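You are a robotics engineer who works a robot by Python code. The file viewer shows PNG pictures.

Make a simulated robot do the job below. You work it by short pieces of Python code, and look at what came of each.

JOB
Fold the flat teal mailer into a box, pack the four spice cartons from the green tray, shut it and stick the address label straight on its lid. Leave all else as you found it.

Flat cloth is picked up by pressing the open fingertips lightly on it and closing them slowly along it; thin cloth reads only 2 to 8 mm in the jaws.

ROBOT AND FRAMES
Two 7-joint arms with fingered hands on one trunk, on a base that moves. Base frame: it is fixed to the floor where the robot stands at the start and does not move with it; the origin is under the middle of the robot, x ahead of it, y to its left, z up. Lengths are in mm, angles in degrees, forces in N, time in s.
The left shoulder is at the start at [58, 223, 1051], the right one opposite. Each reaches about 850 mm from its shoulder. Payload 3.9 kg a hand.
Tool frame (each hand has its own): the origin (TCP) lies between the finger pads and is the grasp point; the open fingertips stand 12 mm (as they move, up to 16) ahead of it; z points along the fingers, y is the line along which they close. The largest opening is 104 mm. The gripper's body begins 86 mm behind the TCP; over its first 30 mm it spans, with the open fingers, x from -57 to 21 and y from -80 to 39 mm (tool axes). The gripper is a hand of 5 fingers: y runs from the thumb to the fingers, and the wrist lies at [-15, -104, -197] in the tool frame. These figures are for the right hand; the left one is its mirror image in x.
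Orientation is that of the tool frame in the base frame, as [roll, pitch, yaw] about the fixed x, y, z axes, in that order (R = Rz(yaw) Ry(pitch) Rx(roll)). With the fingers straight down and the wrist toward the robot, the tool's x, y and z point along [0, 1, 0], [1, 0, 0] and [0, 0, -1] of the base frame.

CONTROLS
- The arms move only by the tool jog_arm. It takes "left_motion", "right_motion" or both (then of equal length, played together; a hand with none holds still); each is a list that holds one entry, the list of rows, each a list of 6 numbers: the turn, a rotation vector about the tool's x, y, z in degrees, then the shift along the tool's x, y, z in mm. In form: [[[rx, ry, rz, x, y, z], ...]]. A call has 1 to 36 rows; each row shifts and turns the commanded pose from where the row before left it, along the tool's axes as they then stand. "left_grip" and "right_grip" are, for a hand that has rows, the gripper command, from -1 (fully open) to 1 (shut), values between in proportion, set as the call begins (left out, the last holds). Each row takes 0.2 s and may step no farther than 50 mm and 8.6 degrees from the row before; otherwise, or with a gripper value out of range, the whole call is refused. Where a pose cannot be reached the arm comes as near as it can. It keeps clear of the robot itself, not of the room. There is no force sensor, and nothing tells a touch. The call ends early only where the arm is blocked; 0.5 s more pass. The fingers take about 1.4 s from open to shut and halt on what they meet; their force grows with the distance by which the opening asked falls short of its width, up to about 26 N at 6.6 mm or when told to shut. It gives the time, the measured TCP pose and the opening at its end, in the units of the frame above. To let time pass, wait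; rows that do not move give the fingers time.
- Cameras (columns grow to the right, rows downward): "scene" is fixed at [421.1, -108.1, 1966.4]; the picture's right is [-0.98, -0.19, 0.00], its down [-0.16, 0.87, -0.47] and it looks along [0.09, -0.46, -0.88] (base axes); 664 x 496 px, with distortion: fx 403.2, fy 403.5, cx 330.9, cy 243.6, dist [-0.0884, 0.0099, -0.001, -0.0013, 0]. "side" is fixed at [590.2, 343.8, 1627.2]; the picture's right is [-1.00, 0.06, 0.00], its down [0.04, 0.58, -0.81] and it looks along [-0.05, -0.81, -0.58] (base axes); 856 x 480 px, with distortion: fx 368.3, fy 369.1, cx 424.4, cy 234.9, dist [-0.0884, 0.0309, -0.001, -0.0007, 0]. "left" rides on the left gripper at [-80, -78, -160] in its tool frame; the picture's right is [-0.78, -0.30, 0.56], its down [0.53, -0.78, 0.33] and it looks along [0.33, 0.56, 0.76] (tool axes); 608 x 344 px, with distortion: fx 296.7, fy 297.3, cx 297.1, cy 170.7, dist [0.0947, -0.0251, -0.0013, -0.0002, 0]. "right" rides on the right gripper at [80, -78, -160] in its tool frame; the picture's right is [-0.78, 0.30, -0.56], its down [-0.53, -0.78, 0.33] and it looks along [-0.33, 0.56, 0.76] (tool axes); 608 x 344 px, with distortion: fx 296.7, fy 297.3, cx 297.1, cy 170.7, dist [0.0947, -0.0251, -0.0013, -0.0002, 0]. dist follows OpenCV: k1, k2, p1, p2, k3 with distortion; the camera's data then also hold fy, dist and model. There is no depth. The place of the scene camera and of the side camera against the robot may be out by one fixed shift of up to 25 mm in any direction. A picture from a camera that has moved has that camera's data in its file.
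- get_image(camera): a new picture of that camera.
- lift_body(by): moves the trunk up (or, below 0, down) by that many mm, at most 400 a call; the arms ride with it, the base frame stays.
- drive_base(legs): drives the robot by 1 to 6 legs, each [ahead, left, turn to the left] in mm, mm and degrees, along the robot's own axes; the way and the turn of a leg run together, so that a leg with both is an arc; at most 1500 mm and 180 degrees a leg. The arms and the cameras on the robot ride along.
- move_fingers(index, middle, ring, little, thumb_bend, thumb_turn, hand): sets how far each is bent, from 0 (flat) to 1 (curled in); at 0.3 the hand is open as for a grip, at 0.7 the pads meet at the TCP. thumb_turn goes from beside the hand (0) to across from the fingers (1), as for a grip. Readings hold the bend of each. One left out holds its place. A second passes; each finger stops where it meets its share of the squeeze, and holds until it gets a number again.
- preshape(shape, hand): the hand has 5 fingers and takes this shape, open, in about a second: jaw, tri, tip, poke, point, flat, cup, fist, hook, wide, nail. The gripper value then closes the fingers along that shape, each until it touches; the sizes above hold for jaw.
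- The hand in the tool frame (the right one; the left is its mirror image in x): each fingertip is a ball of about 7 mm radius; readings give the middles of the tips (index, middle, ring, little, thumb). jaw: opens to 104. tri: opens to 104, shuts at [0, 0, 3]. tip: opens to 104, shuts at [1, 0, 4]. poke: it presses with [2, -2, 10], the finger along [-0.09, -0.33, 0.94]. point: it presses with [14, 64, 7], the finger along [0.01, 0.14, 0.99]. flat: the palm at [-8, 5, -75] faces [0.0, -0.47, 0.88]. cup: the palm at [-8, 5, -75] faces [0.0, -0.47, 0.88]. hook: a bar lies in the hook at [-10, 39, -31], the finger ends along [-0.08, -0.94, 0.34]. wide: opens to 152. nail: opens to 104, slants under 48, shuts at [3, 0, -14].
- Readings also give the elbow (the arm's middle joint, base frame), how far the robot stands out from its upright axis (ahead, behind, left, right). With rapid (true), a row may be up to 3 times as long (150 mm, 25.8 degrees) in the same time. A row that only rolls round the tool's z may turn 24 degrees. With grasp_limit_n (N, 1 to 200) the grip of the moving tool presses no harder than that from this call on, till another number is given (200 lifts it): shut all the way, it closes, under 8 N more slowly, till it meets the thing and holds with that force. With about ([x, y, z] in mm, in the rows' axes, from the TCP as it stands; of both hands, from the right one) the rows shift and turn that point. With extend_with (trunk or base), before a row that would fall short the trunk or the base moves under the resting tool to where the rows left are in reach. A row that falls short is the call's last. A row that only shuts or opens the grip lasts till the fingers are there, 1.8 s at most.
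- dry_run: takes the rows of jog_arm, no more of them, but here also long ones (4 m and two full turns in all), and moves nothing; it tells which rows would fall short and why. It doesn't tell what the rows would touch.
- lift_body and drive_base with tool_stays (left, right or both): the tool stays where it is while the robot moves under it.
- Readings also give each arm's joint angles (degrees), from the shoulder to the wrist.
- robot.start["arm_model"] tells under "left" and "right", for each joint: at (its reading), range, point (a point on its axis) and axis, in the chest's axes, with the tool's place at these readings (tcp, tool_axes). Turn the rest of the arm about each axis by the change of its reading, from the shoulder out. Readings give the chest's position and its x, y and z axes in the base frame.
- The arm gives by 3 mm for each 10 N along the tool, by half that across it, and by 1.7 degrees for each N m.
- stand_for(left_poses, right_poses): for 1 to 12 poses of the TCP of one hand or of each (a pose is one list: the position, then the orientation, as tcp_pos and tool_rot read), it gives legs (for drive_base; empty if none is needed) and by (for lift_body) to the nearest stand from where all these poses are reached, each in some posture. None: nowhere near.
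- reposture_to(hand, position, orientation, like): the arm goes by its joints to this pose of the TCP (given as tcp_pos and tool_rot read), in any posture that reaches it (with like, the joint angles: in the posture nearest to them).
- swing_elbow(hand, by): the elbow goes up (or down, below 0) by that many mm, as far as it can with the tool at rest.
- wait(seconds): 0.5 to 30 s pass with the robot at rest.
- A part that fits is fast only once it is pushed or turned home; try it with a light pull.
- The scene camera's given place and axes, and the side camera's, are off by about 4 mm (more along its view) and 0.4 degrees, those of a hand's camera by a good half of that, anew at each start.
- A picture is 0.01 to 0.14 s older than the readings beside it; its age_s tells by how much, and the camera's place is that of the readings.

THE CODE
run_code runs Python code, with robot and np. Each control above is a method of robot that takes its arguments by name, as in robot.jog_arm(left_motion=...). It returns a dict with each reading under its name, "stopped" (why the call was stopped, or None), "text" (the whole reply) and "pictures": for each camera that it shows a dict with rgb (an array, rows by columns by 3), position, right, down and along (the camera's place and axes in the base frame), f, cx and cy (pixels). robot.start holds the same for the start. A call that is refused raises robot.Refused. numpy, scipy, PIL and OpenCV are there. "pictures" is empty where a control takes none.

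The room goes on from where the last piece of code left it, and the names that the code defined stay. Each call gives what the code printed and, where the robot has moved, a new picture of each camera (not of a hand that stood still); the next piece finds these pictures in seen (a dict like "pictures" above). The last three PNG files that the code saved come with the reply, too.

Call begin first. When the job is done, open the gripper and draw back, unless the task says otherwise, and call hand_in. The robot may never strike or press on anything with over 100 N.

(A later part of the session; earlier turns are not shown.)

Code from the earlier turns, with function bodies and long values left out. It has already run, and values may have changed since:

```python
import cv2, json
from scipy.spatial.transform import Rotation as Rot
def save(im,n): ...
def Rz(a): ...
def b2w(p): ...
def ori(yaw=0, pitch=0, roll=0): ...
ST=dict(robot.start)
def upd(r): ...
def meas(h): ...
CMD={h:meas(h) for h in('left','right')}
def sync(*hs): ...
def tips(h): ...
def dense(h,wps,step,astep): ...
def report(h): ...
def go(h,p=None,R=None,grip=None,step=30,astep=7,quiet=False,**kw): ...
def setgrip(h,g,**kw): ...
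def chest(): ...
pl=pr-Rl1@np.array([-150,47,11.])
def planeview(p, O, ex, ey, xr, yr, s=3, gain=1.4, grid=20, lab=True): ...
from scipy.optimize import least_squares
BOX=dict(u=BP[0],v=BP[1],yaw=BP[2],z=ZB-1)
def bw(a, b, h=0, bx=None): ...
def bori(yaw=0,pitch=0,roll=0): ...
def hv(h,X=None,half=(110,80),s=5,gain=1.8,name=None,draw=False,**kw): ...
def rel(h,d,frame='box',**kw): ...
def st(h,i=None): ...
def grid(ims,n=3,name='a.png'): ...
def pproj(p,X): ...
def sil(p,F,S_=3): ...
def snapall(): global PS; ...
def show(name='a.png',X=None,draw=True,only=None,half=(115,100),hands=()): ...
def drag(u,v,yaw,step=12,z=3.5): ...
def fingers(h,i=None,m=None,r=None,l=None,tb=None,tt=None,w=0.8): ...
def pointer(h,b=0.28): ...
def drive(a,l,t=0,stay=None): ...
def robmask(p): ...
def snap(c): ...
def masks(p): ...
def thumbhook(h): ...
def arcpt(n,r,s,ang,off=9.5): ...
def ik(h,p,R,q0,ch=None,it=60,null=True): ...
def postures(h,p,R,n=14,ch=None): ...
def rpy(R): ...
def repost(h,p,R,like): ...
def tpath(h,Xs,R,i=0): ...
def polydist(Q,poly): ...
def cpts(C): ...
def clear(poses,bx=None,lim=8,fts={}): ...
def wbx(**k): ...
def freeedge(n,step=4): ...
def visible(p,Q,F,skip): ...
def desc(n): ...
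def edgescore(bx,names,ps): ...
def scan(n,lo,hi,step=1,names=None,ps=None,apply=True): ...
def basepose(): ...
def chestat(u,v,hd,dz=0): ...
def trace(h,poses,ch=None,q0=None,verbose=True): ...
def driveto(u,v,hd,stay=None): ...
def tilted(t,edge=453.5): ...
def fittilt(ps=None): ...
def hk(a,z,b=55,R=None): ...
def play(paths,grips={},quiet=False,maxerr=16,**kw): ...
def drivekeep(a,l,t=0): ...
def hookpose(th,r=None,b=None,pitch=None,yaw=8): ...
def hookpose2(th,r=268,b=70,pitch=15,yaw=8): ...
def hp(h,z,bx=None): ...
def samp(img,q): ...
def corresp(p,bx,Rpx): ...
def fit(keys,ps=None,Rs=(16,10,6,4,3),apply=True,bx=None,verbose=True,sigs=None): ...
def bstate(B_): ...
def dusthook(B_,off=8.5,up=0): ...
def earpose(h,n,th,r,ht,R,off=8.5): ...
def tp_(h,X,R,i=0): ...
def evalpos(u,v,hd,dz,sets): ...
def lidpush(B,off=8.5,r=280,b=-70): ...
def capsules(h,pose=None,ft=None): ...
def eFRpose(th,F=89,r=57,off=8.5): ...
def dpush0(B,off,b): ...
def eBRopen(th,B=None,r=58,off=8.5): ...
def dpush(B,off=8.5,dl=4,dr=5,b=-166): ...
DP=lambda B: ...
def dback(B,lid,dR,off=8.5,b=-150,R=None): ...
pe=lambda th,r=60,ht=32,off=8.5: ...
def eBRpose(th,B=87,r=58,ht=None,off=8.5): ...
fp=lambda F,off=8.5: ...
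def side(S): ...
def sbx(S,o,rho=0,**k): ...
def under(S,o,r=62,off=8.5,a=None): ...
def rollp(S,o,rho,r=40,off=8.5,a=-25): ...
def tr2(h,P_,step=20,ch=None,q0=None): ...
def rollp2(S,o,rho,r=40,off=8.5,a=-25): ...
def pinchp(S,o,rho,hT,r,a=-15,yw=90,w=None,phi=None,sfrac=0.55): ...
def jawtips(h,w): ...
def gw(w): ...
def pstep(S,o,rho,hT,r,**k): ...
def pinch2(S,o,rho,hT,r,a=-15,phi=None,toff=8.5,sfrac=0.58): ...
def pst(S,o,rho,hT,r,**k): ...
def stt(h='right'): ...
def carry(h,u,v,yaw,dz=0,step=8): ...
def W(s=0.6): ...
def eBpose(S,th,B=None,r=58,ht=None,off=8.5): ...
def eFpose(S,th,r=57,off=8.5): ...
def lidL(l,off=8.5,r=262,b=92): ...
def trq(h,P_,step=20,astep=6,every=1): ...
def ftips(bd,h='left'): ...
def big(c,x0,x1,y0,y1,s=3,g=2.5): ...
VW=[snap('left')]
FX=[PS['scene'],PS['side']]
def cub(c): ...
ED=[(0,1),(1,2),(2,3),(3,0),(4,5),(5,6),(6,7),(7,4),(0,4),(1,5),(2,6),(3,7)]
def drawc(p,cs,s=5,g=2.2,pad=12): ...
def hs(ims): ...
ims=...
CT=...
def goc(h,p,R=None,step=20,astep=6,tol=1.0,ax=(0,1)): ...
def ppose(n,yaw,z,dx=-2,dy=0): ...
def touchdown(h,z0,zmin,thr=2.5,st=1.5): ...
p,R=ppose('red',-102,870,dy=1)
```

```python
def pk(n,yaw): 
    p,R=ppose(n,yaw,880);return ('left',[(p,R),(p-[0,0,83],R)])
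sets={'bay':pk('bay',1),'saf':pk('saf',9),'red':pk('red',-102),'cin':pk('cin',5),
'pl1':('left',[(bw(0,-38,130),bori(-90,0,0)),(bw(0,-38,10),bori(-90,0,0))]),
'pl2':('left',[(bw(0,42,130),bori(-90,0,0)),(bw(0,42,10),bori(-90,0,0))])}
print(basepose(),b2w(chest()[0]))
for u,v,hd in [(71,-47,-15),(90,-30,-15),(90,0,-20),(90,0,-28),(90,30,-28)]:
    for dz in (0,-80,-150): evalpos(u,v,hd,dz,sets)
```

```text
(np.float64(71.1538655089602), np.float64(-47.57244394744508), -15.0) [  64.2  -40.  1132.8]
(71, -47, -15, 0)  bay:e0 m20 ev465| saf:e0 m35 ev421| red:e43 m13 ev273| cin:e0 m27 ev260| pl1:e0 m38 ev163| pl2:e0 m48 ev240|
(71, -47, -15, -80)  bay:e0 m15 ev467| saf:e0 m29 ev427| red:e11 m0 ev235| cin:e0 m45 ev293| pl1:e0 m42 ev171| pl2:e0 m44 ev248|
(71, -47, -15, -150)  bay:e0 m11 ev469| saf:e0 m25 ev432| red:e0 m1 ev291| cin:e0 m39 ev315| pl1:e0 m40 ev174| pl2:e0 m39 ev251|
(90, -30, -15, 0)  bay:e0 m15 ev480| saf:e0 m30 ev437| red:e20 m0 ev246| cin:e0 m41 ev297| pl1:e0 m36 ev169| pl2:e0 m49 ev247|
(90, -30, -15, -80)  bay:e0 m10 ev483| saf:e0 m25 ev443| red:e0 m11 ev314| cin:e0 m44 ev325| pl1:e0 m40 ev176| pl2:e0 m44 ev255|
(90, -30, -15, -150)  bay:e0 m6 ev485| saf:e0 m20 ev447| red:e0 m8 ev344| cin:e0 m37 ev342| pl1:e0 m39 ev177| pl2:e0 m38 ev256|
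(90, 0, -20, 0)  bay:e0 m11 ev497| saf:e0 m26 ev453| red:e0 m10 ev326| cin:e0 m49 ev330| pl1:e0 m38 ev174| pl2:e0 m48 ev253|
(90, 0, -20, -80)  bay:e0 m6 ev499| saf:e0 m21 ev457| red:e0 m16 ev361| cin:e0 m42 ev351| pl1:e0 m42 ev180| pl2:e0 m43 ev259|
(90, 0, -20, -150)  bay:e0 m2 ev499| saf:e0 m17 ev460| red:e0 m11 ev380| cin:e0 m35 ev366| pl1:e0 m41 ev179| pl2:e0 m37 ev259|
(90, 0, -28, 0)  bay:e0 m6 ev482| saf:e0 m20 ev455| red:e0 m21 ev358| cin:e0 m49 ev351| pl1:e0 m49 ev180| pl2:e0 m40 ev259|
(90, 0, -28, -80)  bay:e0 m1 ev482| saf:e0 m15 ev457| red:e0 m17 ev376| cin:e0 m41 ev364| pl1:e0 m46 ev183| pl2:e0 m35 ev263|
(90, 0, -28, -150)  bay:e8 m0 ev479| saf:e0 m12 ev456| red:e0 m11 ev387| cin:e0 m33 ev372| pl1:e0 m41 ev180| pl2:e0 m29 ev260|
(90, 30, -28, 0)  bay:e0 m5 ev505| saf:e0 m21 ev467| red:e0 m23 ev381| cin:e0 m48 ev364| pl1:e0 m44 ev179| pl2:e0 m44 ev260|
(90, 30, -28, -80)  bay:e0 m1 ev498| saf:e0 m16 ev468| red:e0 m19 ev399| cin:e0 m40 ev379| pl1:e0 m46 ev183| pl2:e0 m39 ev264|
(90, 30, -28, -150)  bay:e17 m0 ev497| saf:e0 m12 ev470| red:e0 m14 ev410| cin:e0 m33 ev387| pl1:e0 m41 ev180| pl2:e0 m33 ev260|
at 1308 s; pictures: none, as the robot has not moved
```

```python
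go('left',np.array([760,235,885.]),ori(-65,0,0),step=15)
def drv(u,v,hd,stay=None):
    u0,v0,h0=basepose();d=Rz(-h0)@np.array([u-u0,v-v0,0]);legs=[[float(d[0]),float(d[1]),0]]
    if abs(hd-h0)>1: legs.append([0,0,float(hd-h0)])
    r=upd(robot.drive_base(legs=legs,**({} if stay is None else dict(tool_stays=stay))));sync();print('drive',r['stopped'],np.round(basepose(),1))
drv(88,10,-23,'left');report('left');report('right')
p,R=ppose('red',-102,870,dy=1)
s=tr2('left',[(p,R),(p-[0,0,73],R)]);print(s)
if 'err 0' in s:
    go('left',p,R,step=25,astep=6);goc('left',p-[0,0,55],R)
    report('left');print(tips('left').round(0))
    pl=snap('left');save(drawc(pl,[CT['red']],3,2,60),'a.png')
```

```text
left tcp [759.5 232.1 884.5] err [-0.5 -2.9 -0.5] aerr [ 0.   0.2 -0. ] w 67.9 elb [ 427.  349. 1084.] q [ 80  53 -70  46 110 -72 -63]
drive None [ 91.   18.2 -22.9]
left tcp [759.2 234.7 883.7] err [0. 0. 0.] aerr [0. 0. 0.] w 67.9 elb [ 442.  434. 1084.] q [ 73  69 -67  70 109 -63 -49]
right tcp [ 426.7 -419.9  962.1] err [0. 0. 0.] aerr [0. 0. 0.] w 49.7 elb [  66. -501. 1002.] q [ 48  55 -28 123  50 -88  39]
end [  69.   44.  -49.   28.   98.  -91. -101.] minm 21 maxdq 15 err 0 elbv 321..423
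left tcp [765.6 227.8 871.2] err [-0.2  0.4  1.2] aerr [-0.1  0.  -0.1] w 67.9 elb [ 497.  347. 1078.] q [ 79  50 -65  36 111 -93 -94]
left tcp [766.7 226.6 815.4] err [ 0.8 -0.9  0.4] aerr [-0.1  0.1 -0.1] w 67.9 elb [ 503.  330. 1056.] q [  74   46  -64   29  110  -90 -101]
[[753. 188. 812.]
 [769. 184. 811.]
 [785. 181. 815.]
 [800. 175. 828.]
 [775. 268. 812.]]
at 1315 s; pictures: scene, right, left, side, a.png
```

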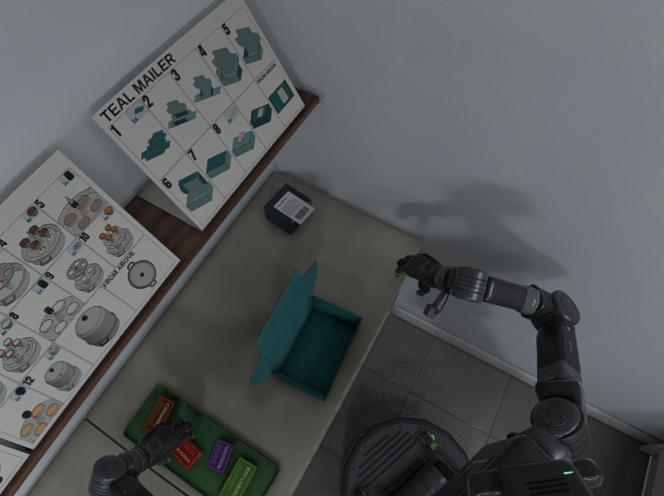

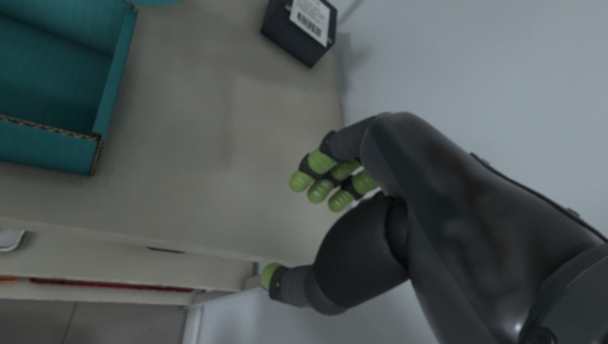

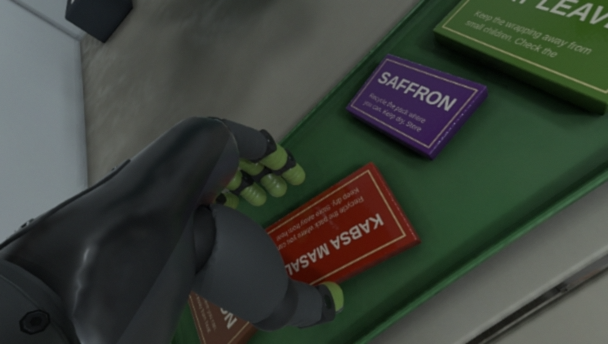

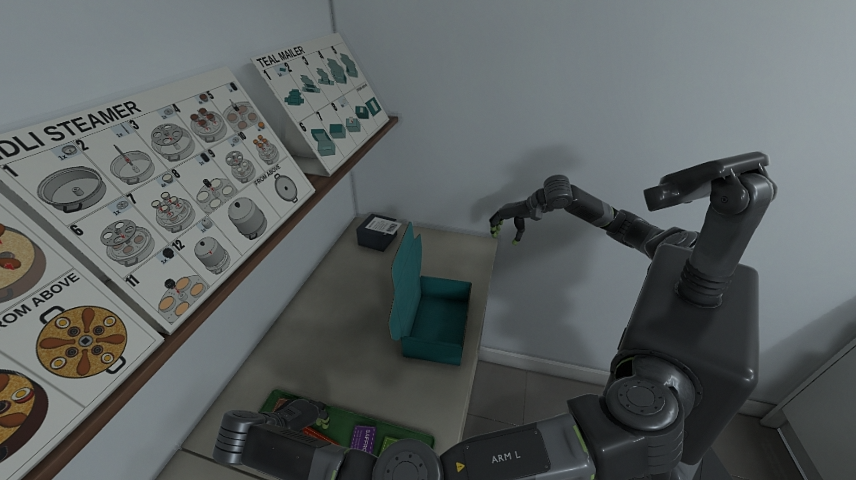

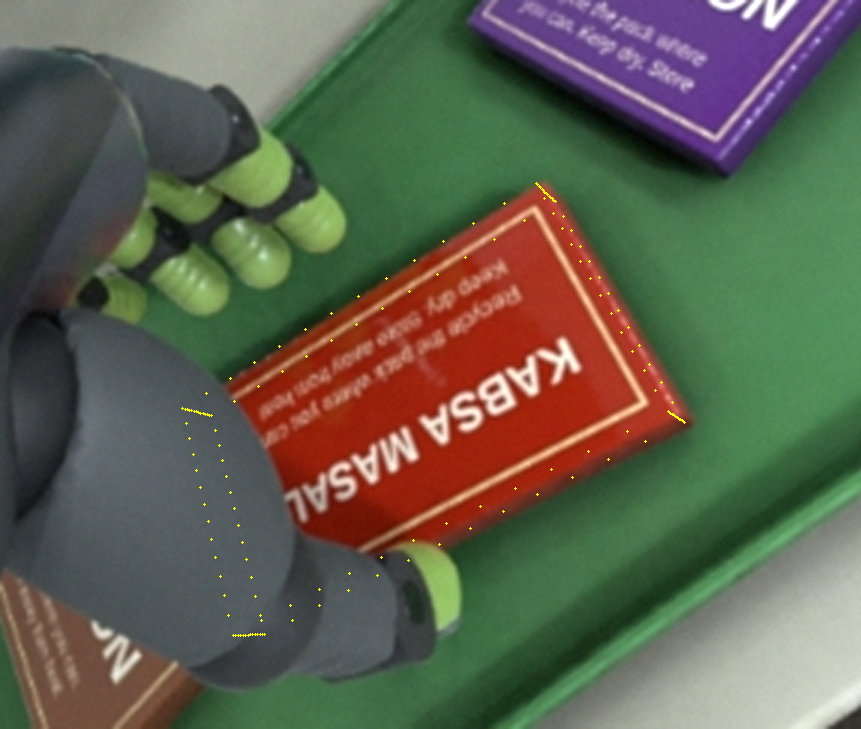

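```python
zt=touchdown('left',802,790)
p=CMD['left'][0].copy();p[2]=zt+0.5;go('left',p,step=5)
print(tips('left').round(1))
setgrip('left',1,grasp_limit_n=12);W(0.6);report('left');print(tips('left').round(1))
pl=snap('left');save(drawc(pl,[CT['red']],3,2,60),'a.png')
```

```text
touch [np.float64(0.6), np.float64(0.0), np.float64(0.5), np.float64(0.7), np.float64(-0.1), np.float64(1.1), np.float64(3.1), np.float64(4.5)] cmd 791.5 meas [766.  227.3 796. ]
left tcp [766.3 226.7 796.3] err [ 0.5 -0.8 -0.2] aerr [-0.1 -0.1 -0.2] w 69.4 elb [ 502.  317. 1046.] q [  73   44  -63   26  110  -89 -103]
[[752.2 187.8 793.1]
 [769.6 181.1 792.1]
 [784.8 180.6 796.3]
 [799.3 175.4 809.4]
 [774.7 268.3 793. ]]
left tcp [766.1 226.6 797.4] err [ 0.3 -0.8  0.9] aerr [ 0.  -0.  -0.2] w 51.4 elb [ 505.  315. 1049.] q [  73   44  -63   26  109  -89 -103]
[[753.  193.8 793. ]
 [770.4 190.5 793.4]
 [787.  186.9 796.7]
 [800.7 188.6 809. ]
 [772.6 260.3 793.5]]
at 1323 s; pictures: scene, left, side, a.png
```

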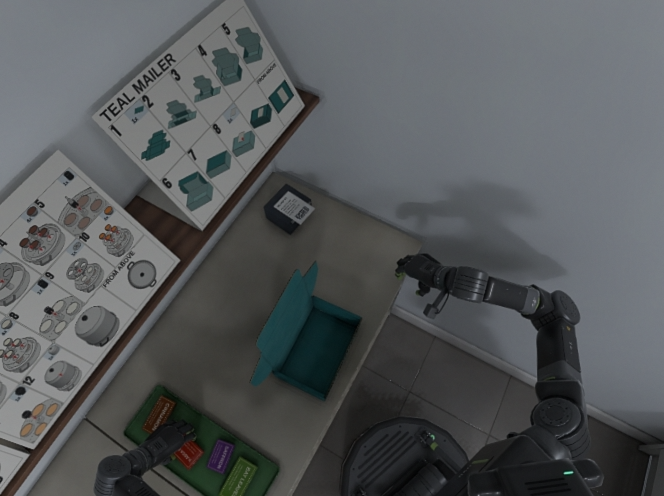

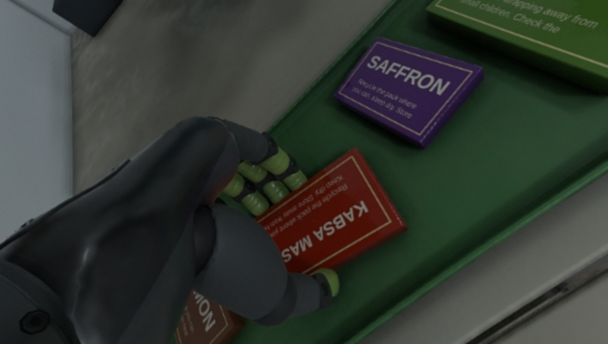

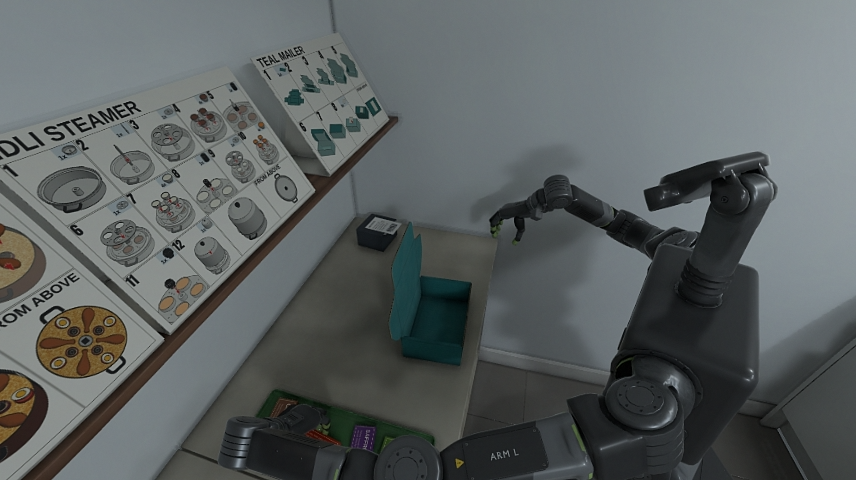

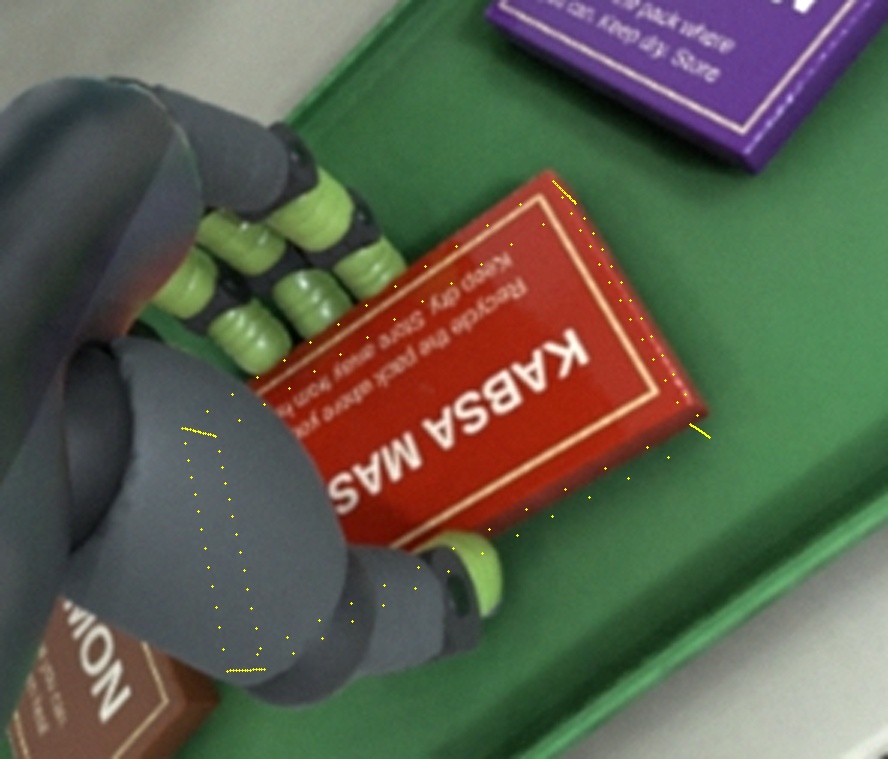

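```python
ZP=797.0
rel0=lambda h,d,step=8: go(h,CMD[h][0]+np.array(d,float),step=step)
rel0('left',[0,0,20],5);rel0('left',[0,0,90],15)
P_=[(np.array([600,130,920.]),ori(-90,0,0)),(bw(-10,150,130),bori(-90,0,0)),(bw(-5,-38,125),bori(-90,0,0)),(bw(0,-38,60),bori(-90,0,0)),(bw(2,-38,12),bori(-90,0,0))]
print(tr2('left',P_))
for q in dense('left',P_,40,15): print(clear({'left':q},BOX,14),end='|')
pl=snap('left');save(big('left',150,500,60,344,3,2) if False else np.clip(pl['rgb']*2.0,0,255).astype(np.uint8),'a.png')
```

```text
left tcp [765.7 226.  816.3] err [-0.1 -1.5 -0.2] aerr [-0.  -0.1 -0.1] w 51.4 elb [ 501.  331. 1060.] q [  75   47  -67   30  113  -89 -100]
left tcp [767.4 226.4 906.7] err [ 1.5 -1.   0.2] aerr [-0.  -0.1 -0.1] w 51.4 elb [ 501.  347. 1091.] q [ 82  51 -65  37 110 -96 -92]
end [ 66.  17. -69.  76.  68. -58. -13.] minm 22 maxdq 12 err 0 elbv 173..457
||||||||||||||||||l.f0-base:0 l.f2-base:3 l.f1-base:0 l.th-base:-2 l.f0-table:5 l.f2-table:8 l.f1-table:5 l.th-table:3|
at 1326 s; pictures: scene, left, side, a.png
```

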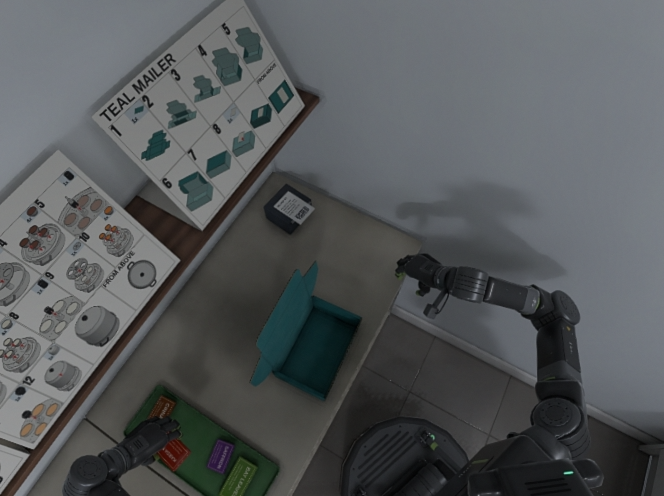

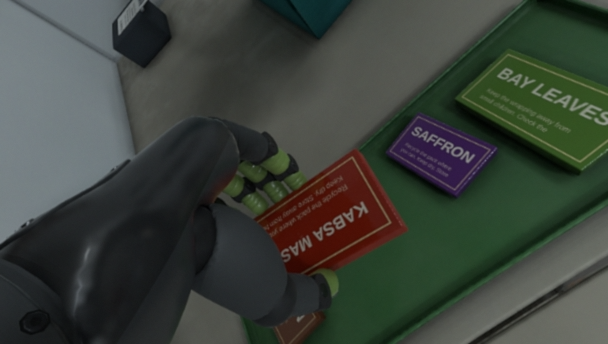

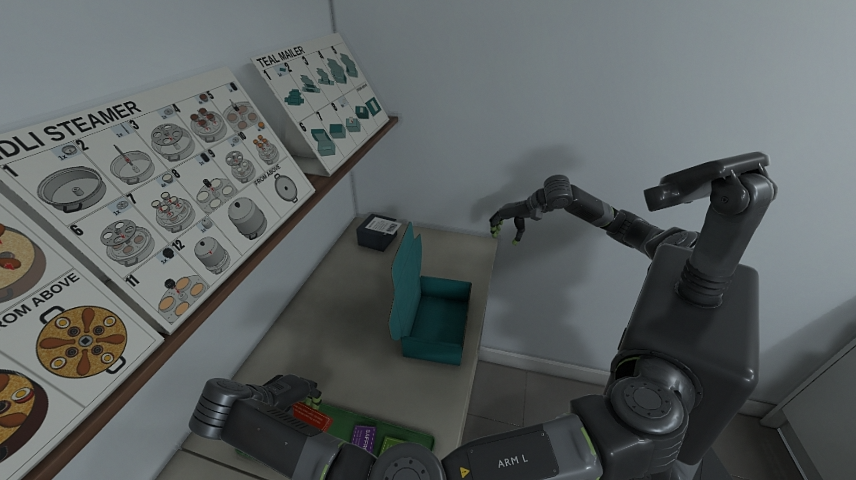

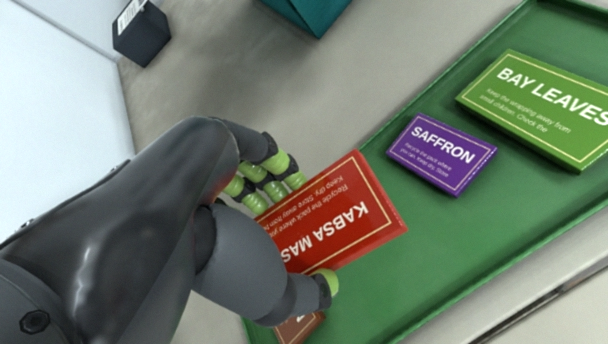

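```python
def place(b,ztcp,w,a=2,yaw=-90,pre=[]):
    R=bori(yaw,0,0)
    P_=pre+[(bw(-12,150,130),R),(bw(-6,b,125),R),(bw(a-2,b,70),R)]
    s=tr2('left',P_);print(s);assert 'err 0' in s
    play({'left':dense('left',P_,20,5)})
    p=bw(a,b,0);p[2]=ztcp+14;goc('left',p,R,step=12)
    zt=touchdown('left',ztcp+4,ztcp-5,thr=2.0)
    p=CMD['left'][0].copy();p[2]=zt;go('left',p,step=5,quiet=True)
    setgrip('left',gw(w));W(0.4)
    rel0('left',[0,0,25],6)
    go('left',bw(a-8,b,125),R,step=20)
    return zt
place(-38,795.5,66,yaw=-92,pre=[(np.array([600,130,920.]),ori(-90,0,0))])
snapall();fit(['u','v','yaw','B','lid']);show(half=(150,130))
```

```text
end [ 73.  19. -70.  80.  74. -62. -11.] minm 22 maxdq 12 err 0 elbv 174..457
left tcp [ 577.7 -222.3  854.8] err [ 1.1 -1.2 -0.6] aerr [-0.2 -0.1 -0. ] w 51.4 elb [ 521.  180. 1044.] q [ 78  21 -78  80  79 -56 -10]
touch [np.float64(0.2), np.float64(0.2), np.float64(0.6), np.float64(0.9), np.float64(2.1), np.float64(3.5)] cmd 792.0 meas [ 579.1 -221.7  795.5]
left tcp [ 578.6 -221.1  820.5] err [ 0.2 -1.2  0. ] aerr [0.1 0.  0.1] w 64.3 elb [ 515.  178. 1026.] q [ 75  20 -79  78  78 -53 -12]
left tcp [ 572.1 -222.9  910. ] err [ 1.5 -1.4 -0.4] aerr [0.1 0.  0.1] w 64.3 elb [ 528.  180. 1070.] q [ 82  21 -76  83  82 -61  -7]
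fit u=575.2(0.4) v=-182.9(0.5) yaw=3.4(0.2) B=85.1(1.2) lid=0.5(1.6) n 754 med 0.67
at 1343 s; pictures: scene, left, side, a.png
```

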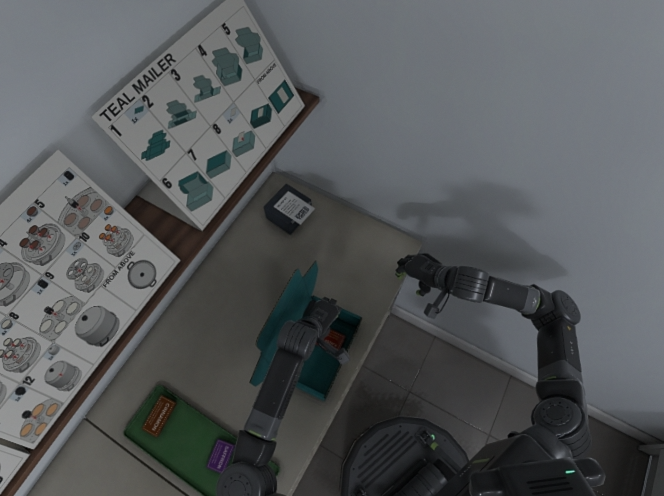

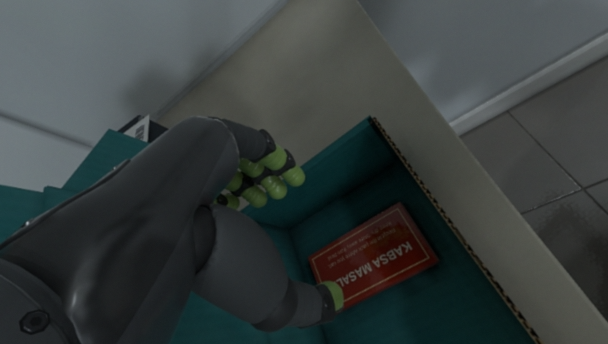

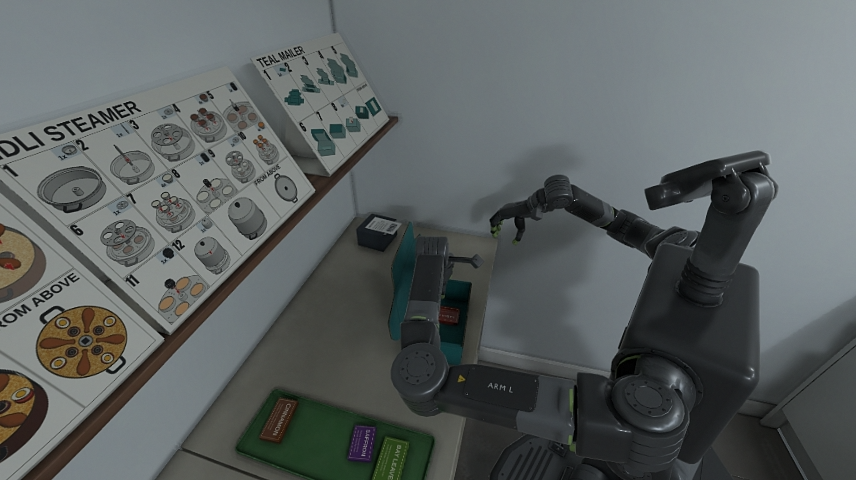

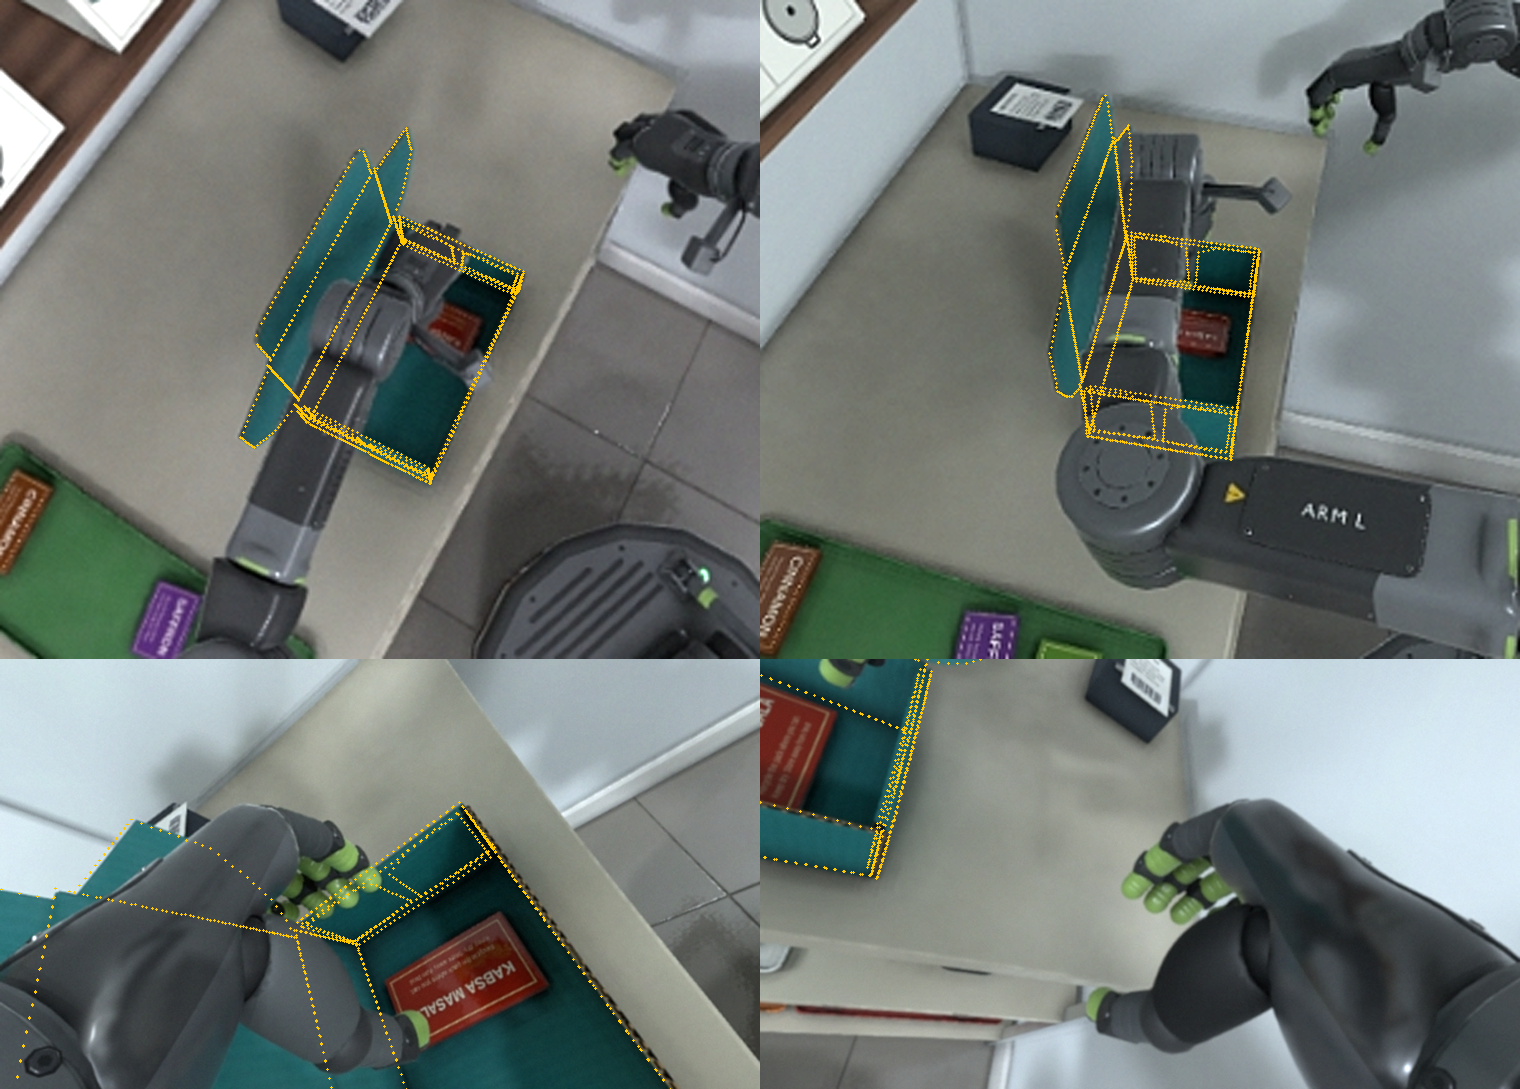

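```python
def approach(n,yaw,w,dy=0,dx=-2,via=[]):
    p,R=ppose(n,yaw,870,dx=dx,dy=dy)
    P_=via+[(p,R)]
    s=tr2('left',P_+[(p-[0,0,75],R)]);print(s);assert 'err 0' in s
    play({'left':dense('left',P_,25,6)},{'left':gw(w)});goc('left',p-[0,0,56],R)
    report('left');print(tips('left').round(0).tolist())
    pl=snap('left');save(drawc(pl,[CT[n]],3,2,60),'a.png')
def grab(n):
    zt=touchdown('left',801,790,thr=2.0)
    p=CMD['left'][0].copy();p[2]=zt+0.3;go('left',p,step=5,quiet=True)
    setgrip('left',1,grasp_limit_n=12);W(0.6);report('left')
    rel0('left',[0,0,20],5);rel0('left',[0,0,90],15)
    pl=snap('left');save(np.clip(cv2.resize(pl['rgb'],None,fx=2,fy=2)*2.0,0,255).astype(np.uint8),'a.png')
VIA=[(bw(-15,150,135),bori(-90,0,0)),(np.array([640,150,920.]),ori(-45,0,0))]
approach('cin',5,60,dy=-1.5,via=VIA)
```

```text
end [ 65.  45. -59.  56.  44. -57.  42.] minm 27 maxdq 7 err 0 elbv 195..475
left tcp [868.3 191.1 870.9] err [-0.4 -0.7  0.9] aerr [ 0.4 -0.2 -0. ] w 58.9 elb [ 501.  344. 1078.] q [ 78  50 -72  62  53 -62  44]
left tcp [869.6 190.5 815.9] err [ 1.7 -0.4  1.9] aerr [ 0.4 -0.2  0.1] w 58.9 elb [ 495.  335. 1048.] q [ 73  48 -72  58  51 -56  46]
[[907.0, 188.0, 811.0], [905.0, 205.0, 813.0], [905.0, 221.0, 817.0], [901.0, 235.0, 827.0], [832.0, 187.0, 812.0]]
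at 1351 s; pictures: scene, left, side, a.png
```

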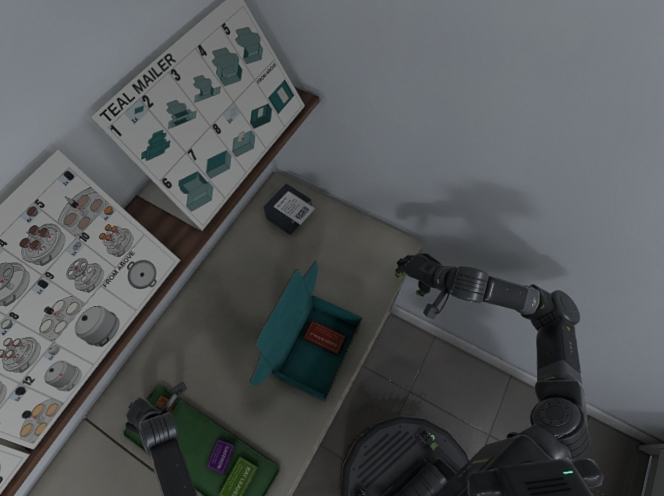

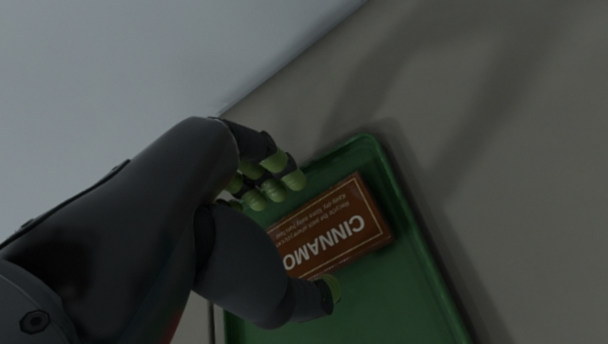

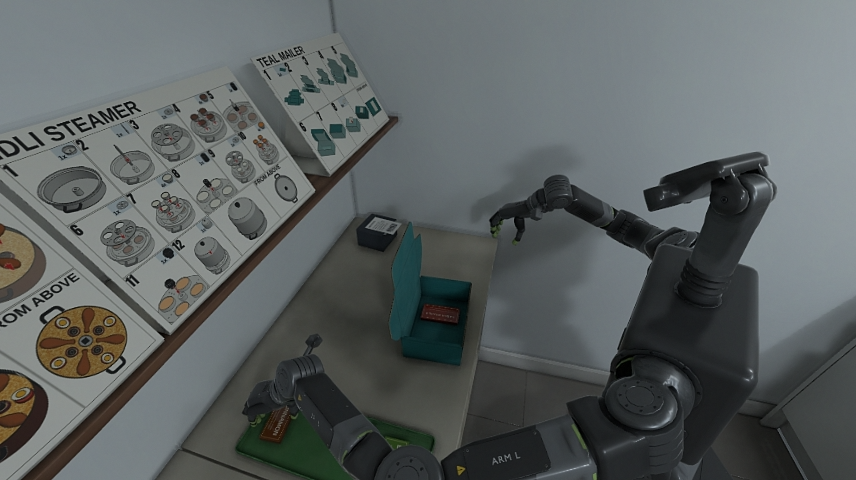

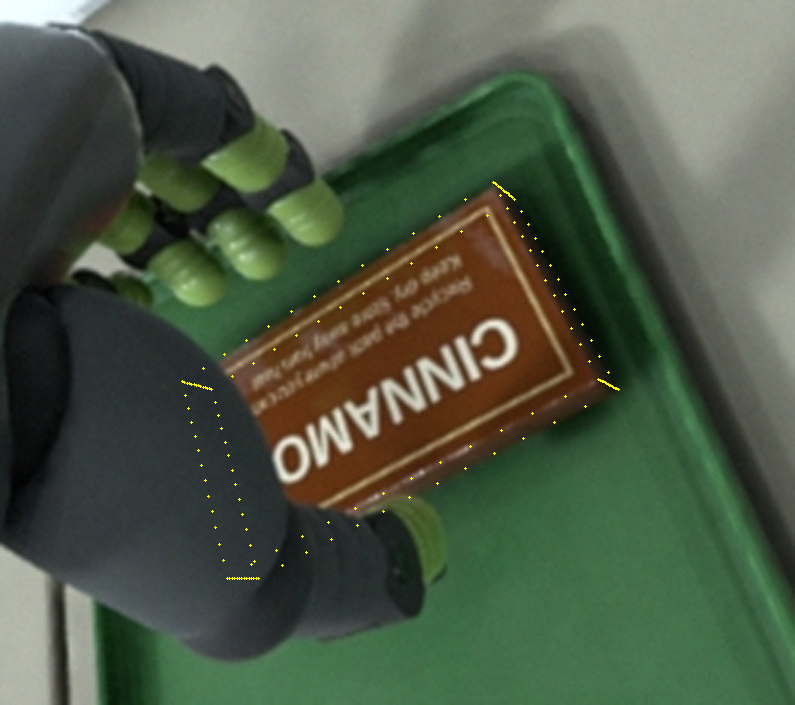

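```python
rel0('left',[-1,0,0],3);grab('cin')
```

```text
left tcp [866.8 190.2 814.3] err [-0.2 -0.7  0.3] aerr [ 0.3 -0.2 -0. ] w 58.9 elb [ 495.  338. 1050.] q [ 73  48 -72  59  50 -56  46]
touch [np.float64(1.1), np.float64(-0.8), np.float64(0.5), np.float64(1.0), np.float64(1.9), np.float64(3.0), np.float64(4.4)] cmd 792.0 meas [867.7 189.2 796.4]
left tcp [867.7 190.7 796.3] err [ 0.7 -0.2 -0.4] aerr [ 0.3 -0.2  0.1] w 44.3 elb [ 497.  334. 1045.] q [ 72  47 -74  57  51 -54  47]
left tcp [867.7 188.6 817.8] err [ 0.8 -2.3  1.1] aerr [ 0.3 -0.2  0.1] w 44.4 elb [ 497.  340. 1052.] q [ 73  48 -73  59  51 -56  47]
left tcp [867.4 191.8 907.6] err [0.5 0.9 0.9] aerr [ 0.3 -0.2 -0. ] w 43.3 elb [ 500.  348. 1087.] q [ 82  51 -72  64  54 -66  43]
at 1362 s; pictures: scene, left, side, a.png
```

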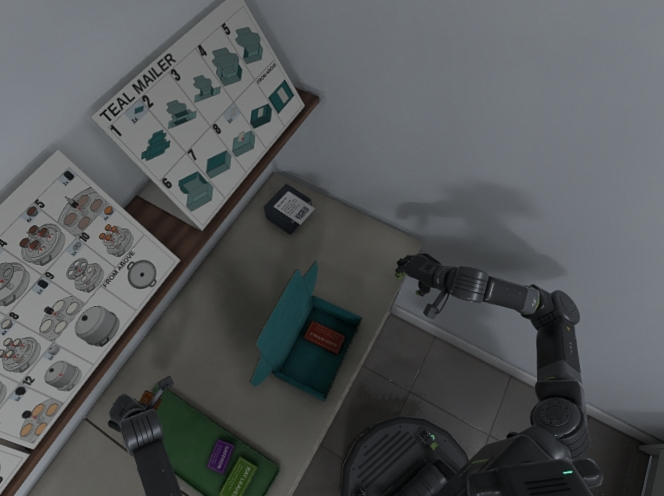

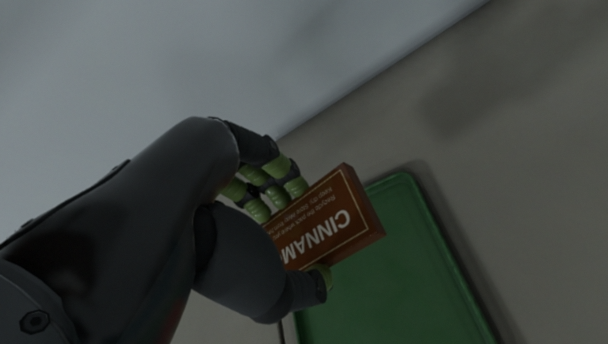

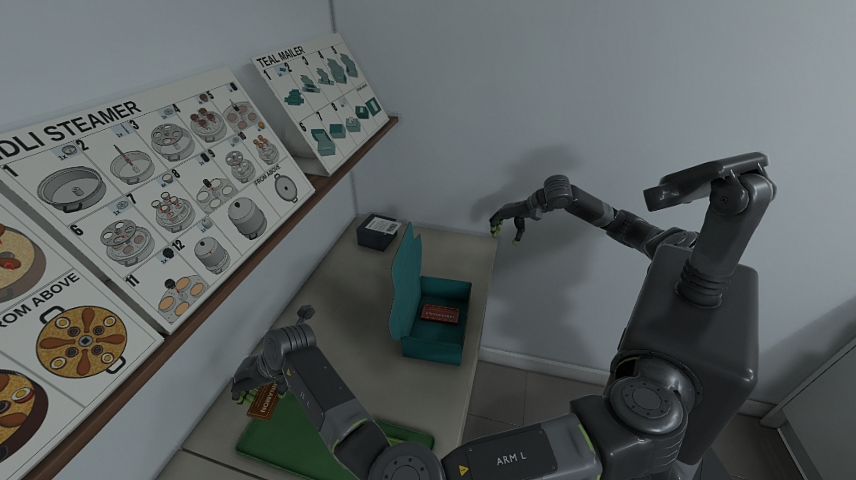

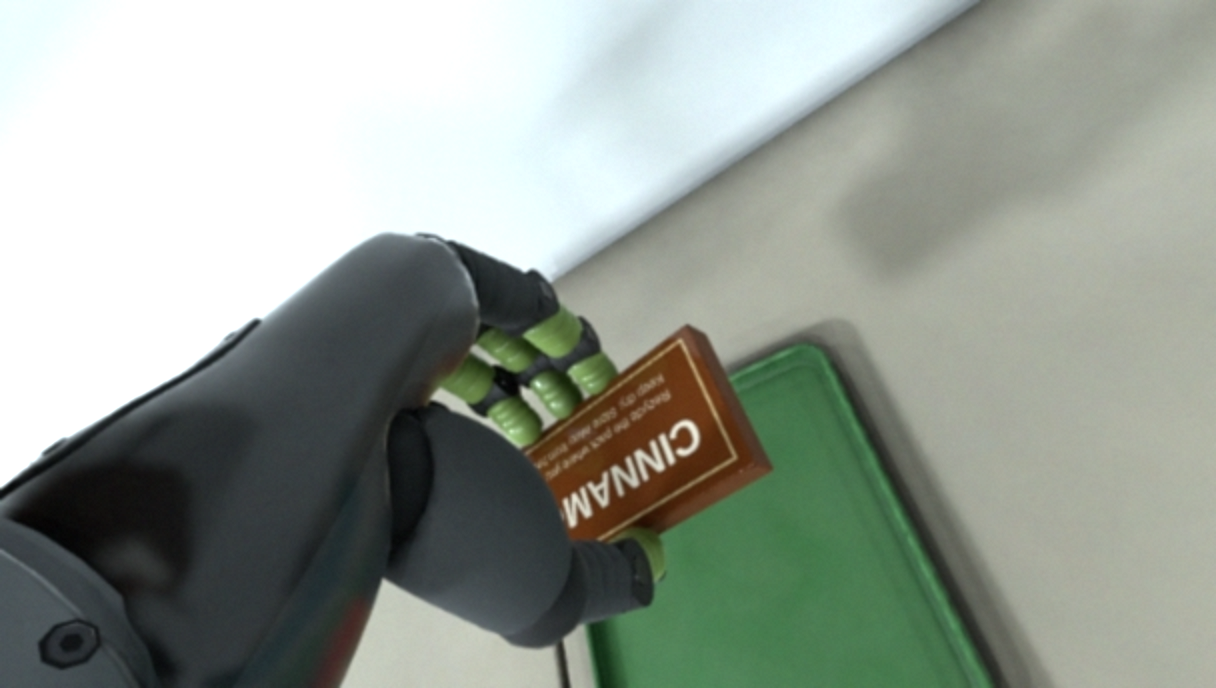

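```python
p1=snap('left');W(1.5);p2=snap('left');report('left');print(ST['left_fingertips'])
print(np.abs(p1['rgb'][150:280,250:400].astype(float)-p2['rgb'][150:280,250:400]).mean())
# pose in hand from top-face corners (pixels)
pm,Rm=meas('left')
def topc(x):
    R=Rot.from_rotvec(np.radians(x[3:])).as_matrix()
    return (np.array([[-49,25,0],[-49,-25,0],[-49,25,12],[-49,-25,12],[0,25,0],[0,-25,0]])@R.T+x[:3])@Rm.T+pm
obs=np.array([[689,326],[753,465],[703,334],[772,468]])/2
def res(x): return np.r_[(pproj(p2,topc(x)[:4])[0]-obs).ravel(),(x[:3]-[2,0,0])*0.4,x[3:]*0.02]
s=least_squares(res,np.zeros(6));print(s.x.round(1),s.fun.round(1))
save(np.hstack([big('side',200,330,330,450,5,2) if False else np.clip(cv2.resize(snap('side')['rgb'][330:450,200:330],None,fx=6,fy=6,interpolation=cv2.INTER_CUBIC)*2.2,0,255).astype(np.uint8),np.clip(cv2.resize(p2['rgb'][150:330,230:410],None,fx=4,fy=4,interpolation=cv2.INTER_CUBIC)*2.2,0,255).astype(np.uint8)]),'a.png')
```

```text
left tcp [867.2 192.1 907.4] err [0.3 1.1 0.7] aerr [ 0.3 -0.2  0.1] w 43.9 elb [ 499.  348. 1088.] q [ 82  51 -72  64  54 -66  43]
[[-5.8, 29.1, 3.9], [9.3, 30.2, 4.9], [26.8, 26.7, -0.2], [42.4, 26.0, -12.3], [0.0, -29.6, 3.2]]
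8.028239316239317
[ 4.8  1.7  2.   1.2 -2.9  0.9] [-1.2 -1.5  0.7 -0.8  0.6  0.7 -0.1  1.5  1.1  0.7  0.8  0.  -0.1  0. ]
at 1363 s; pictures: scene, side, a.png
```

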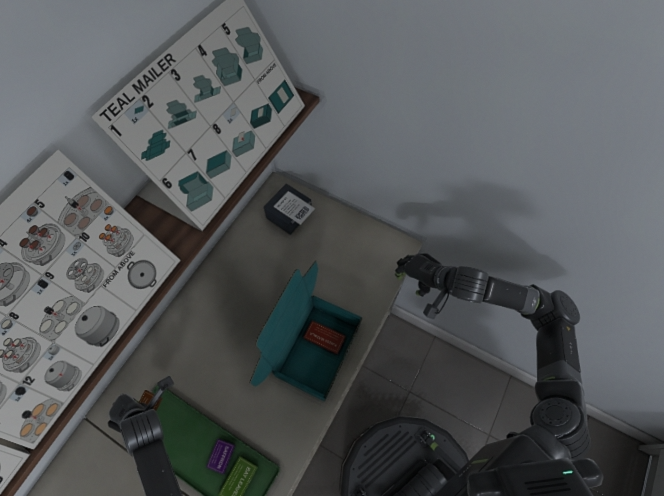

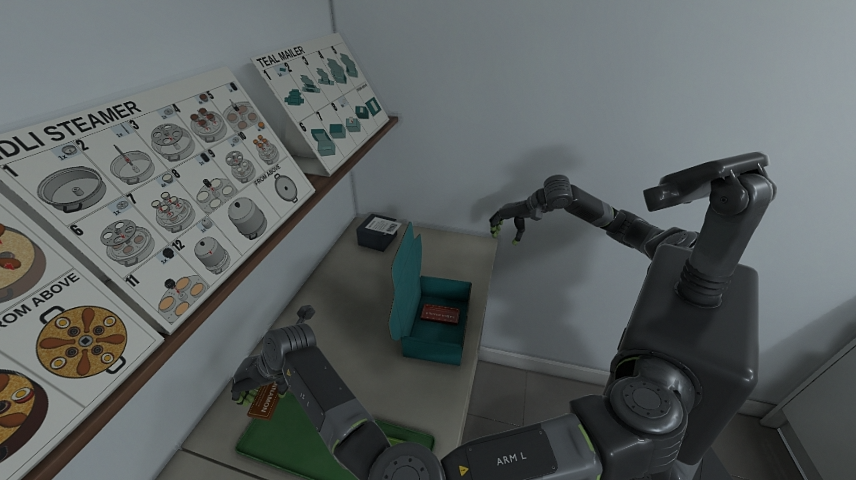

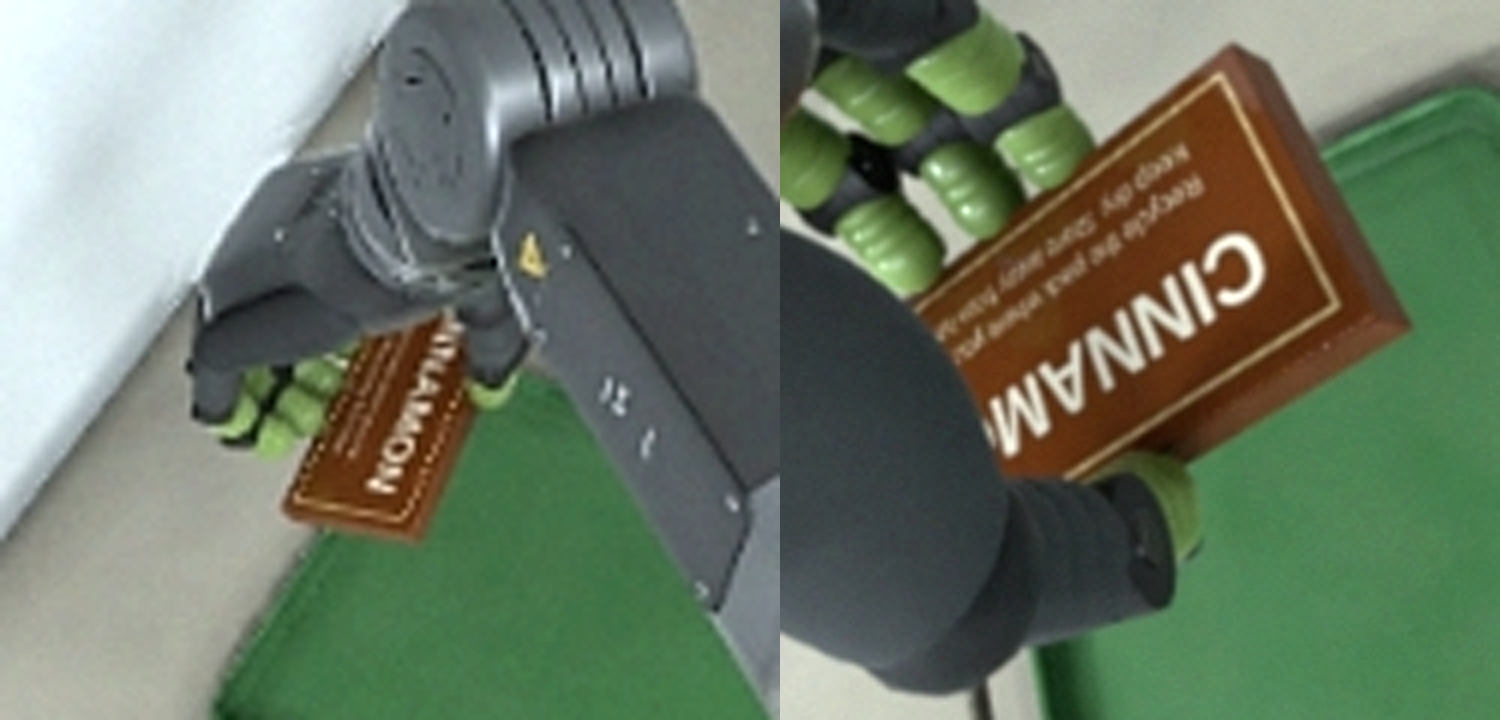

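```python
place(42,796,58,yaw=-91,pre=[(np.array([640,160,920.]),ori(-45,0,0))])
snapall();fit(['u','v','yaw','B','lid']);show(half=(150,130))
```

```text
end [ 70.  33. -69.  95.  75. -62.  -9.] minm 27 maxdq 7 err 0 elbv 256..481
left tcp [ 573.5 -141.8  857.1] err [ 0.8 -0.9  1.7] aerr [-0.   0.1 -0. ] w 43.5 elb [ 514.  263. 1044.] q [ 75  34 -77  95  80 -56  -8]
touch [np.float64(0.7), np.float64(1.7), np.float64(1.2), np.float64(2.6), np.float64(1.6), np.float64(2.8)] cmd 792.5 meas [ 575.1 -141.9  795.3]
left tcp [ 574.5 -139.1  820.8] err [-0.2  1.8  0.5] aerr [ 0.1  0.1 -0. ] w 56.9 elb [ 510.  261. 1025.] q [ 71  34 -77  93  77 -54 -10]
left tcp [ 567.1 -142.6  912.2] err [ 0.4 -1.3  1.8] aerr [-0.   0.1 -0. ] w 56.9 elb [ 521.  259. 1064.] q [ 80  35 -74  98  82 -62  -5]
fit u=576.9(0.4) v=-183.4(0.4) yaw=3.4(0.2) B=86.8(1.0) lid=-1.4(1.5) n 758 med 0.63
at 1380 s; pictures: scene, left, side, a.png
```

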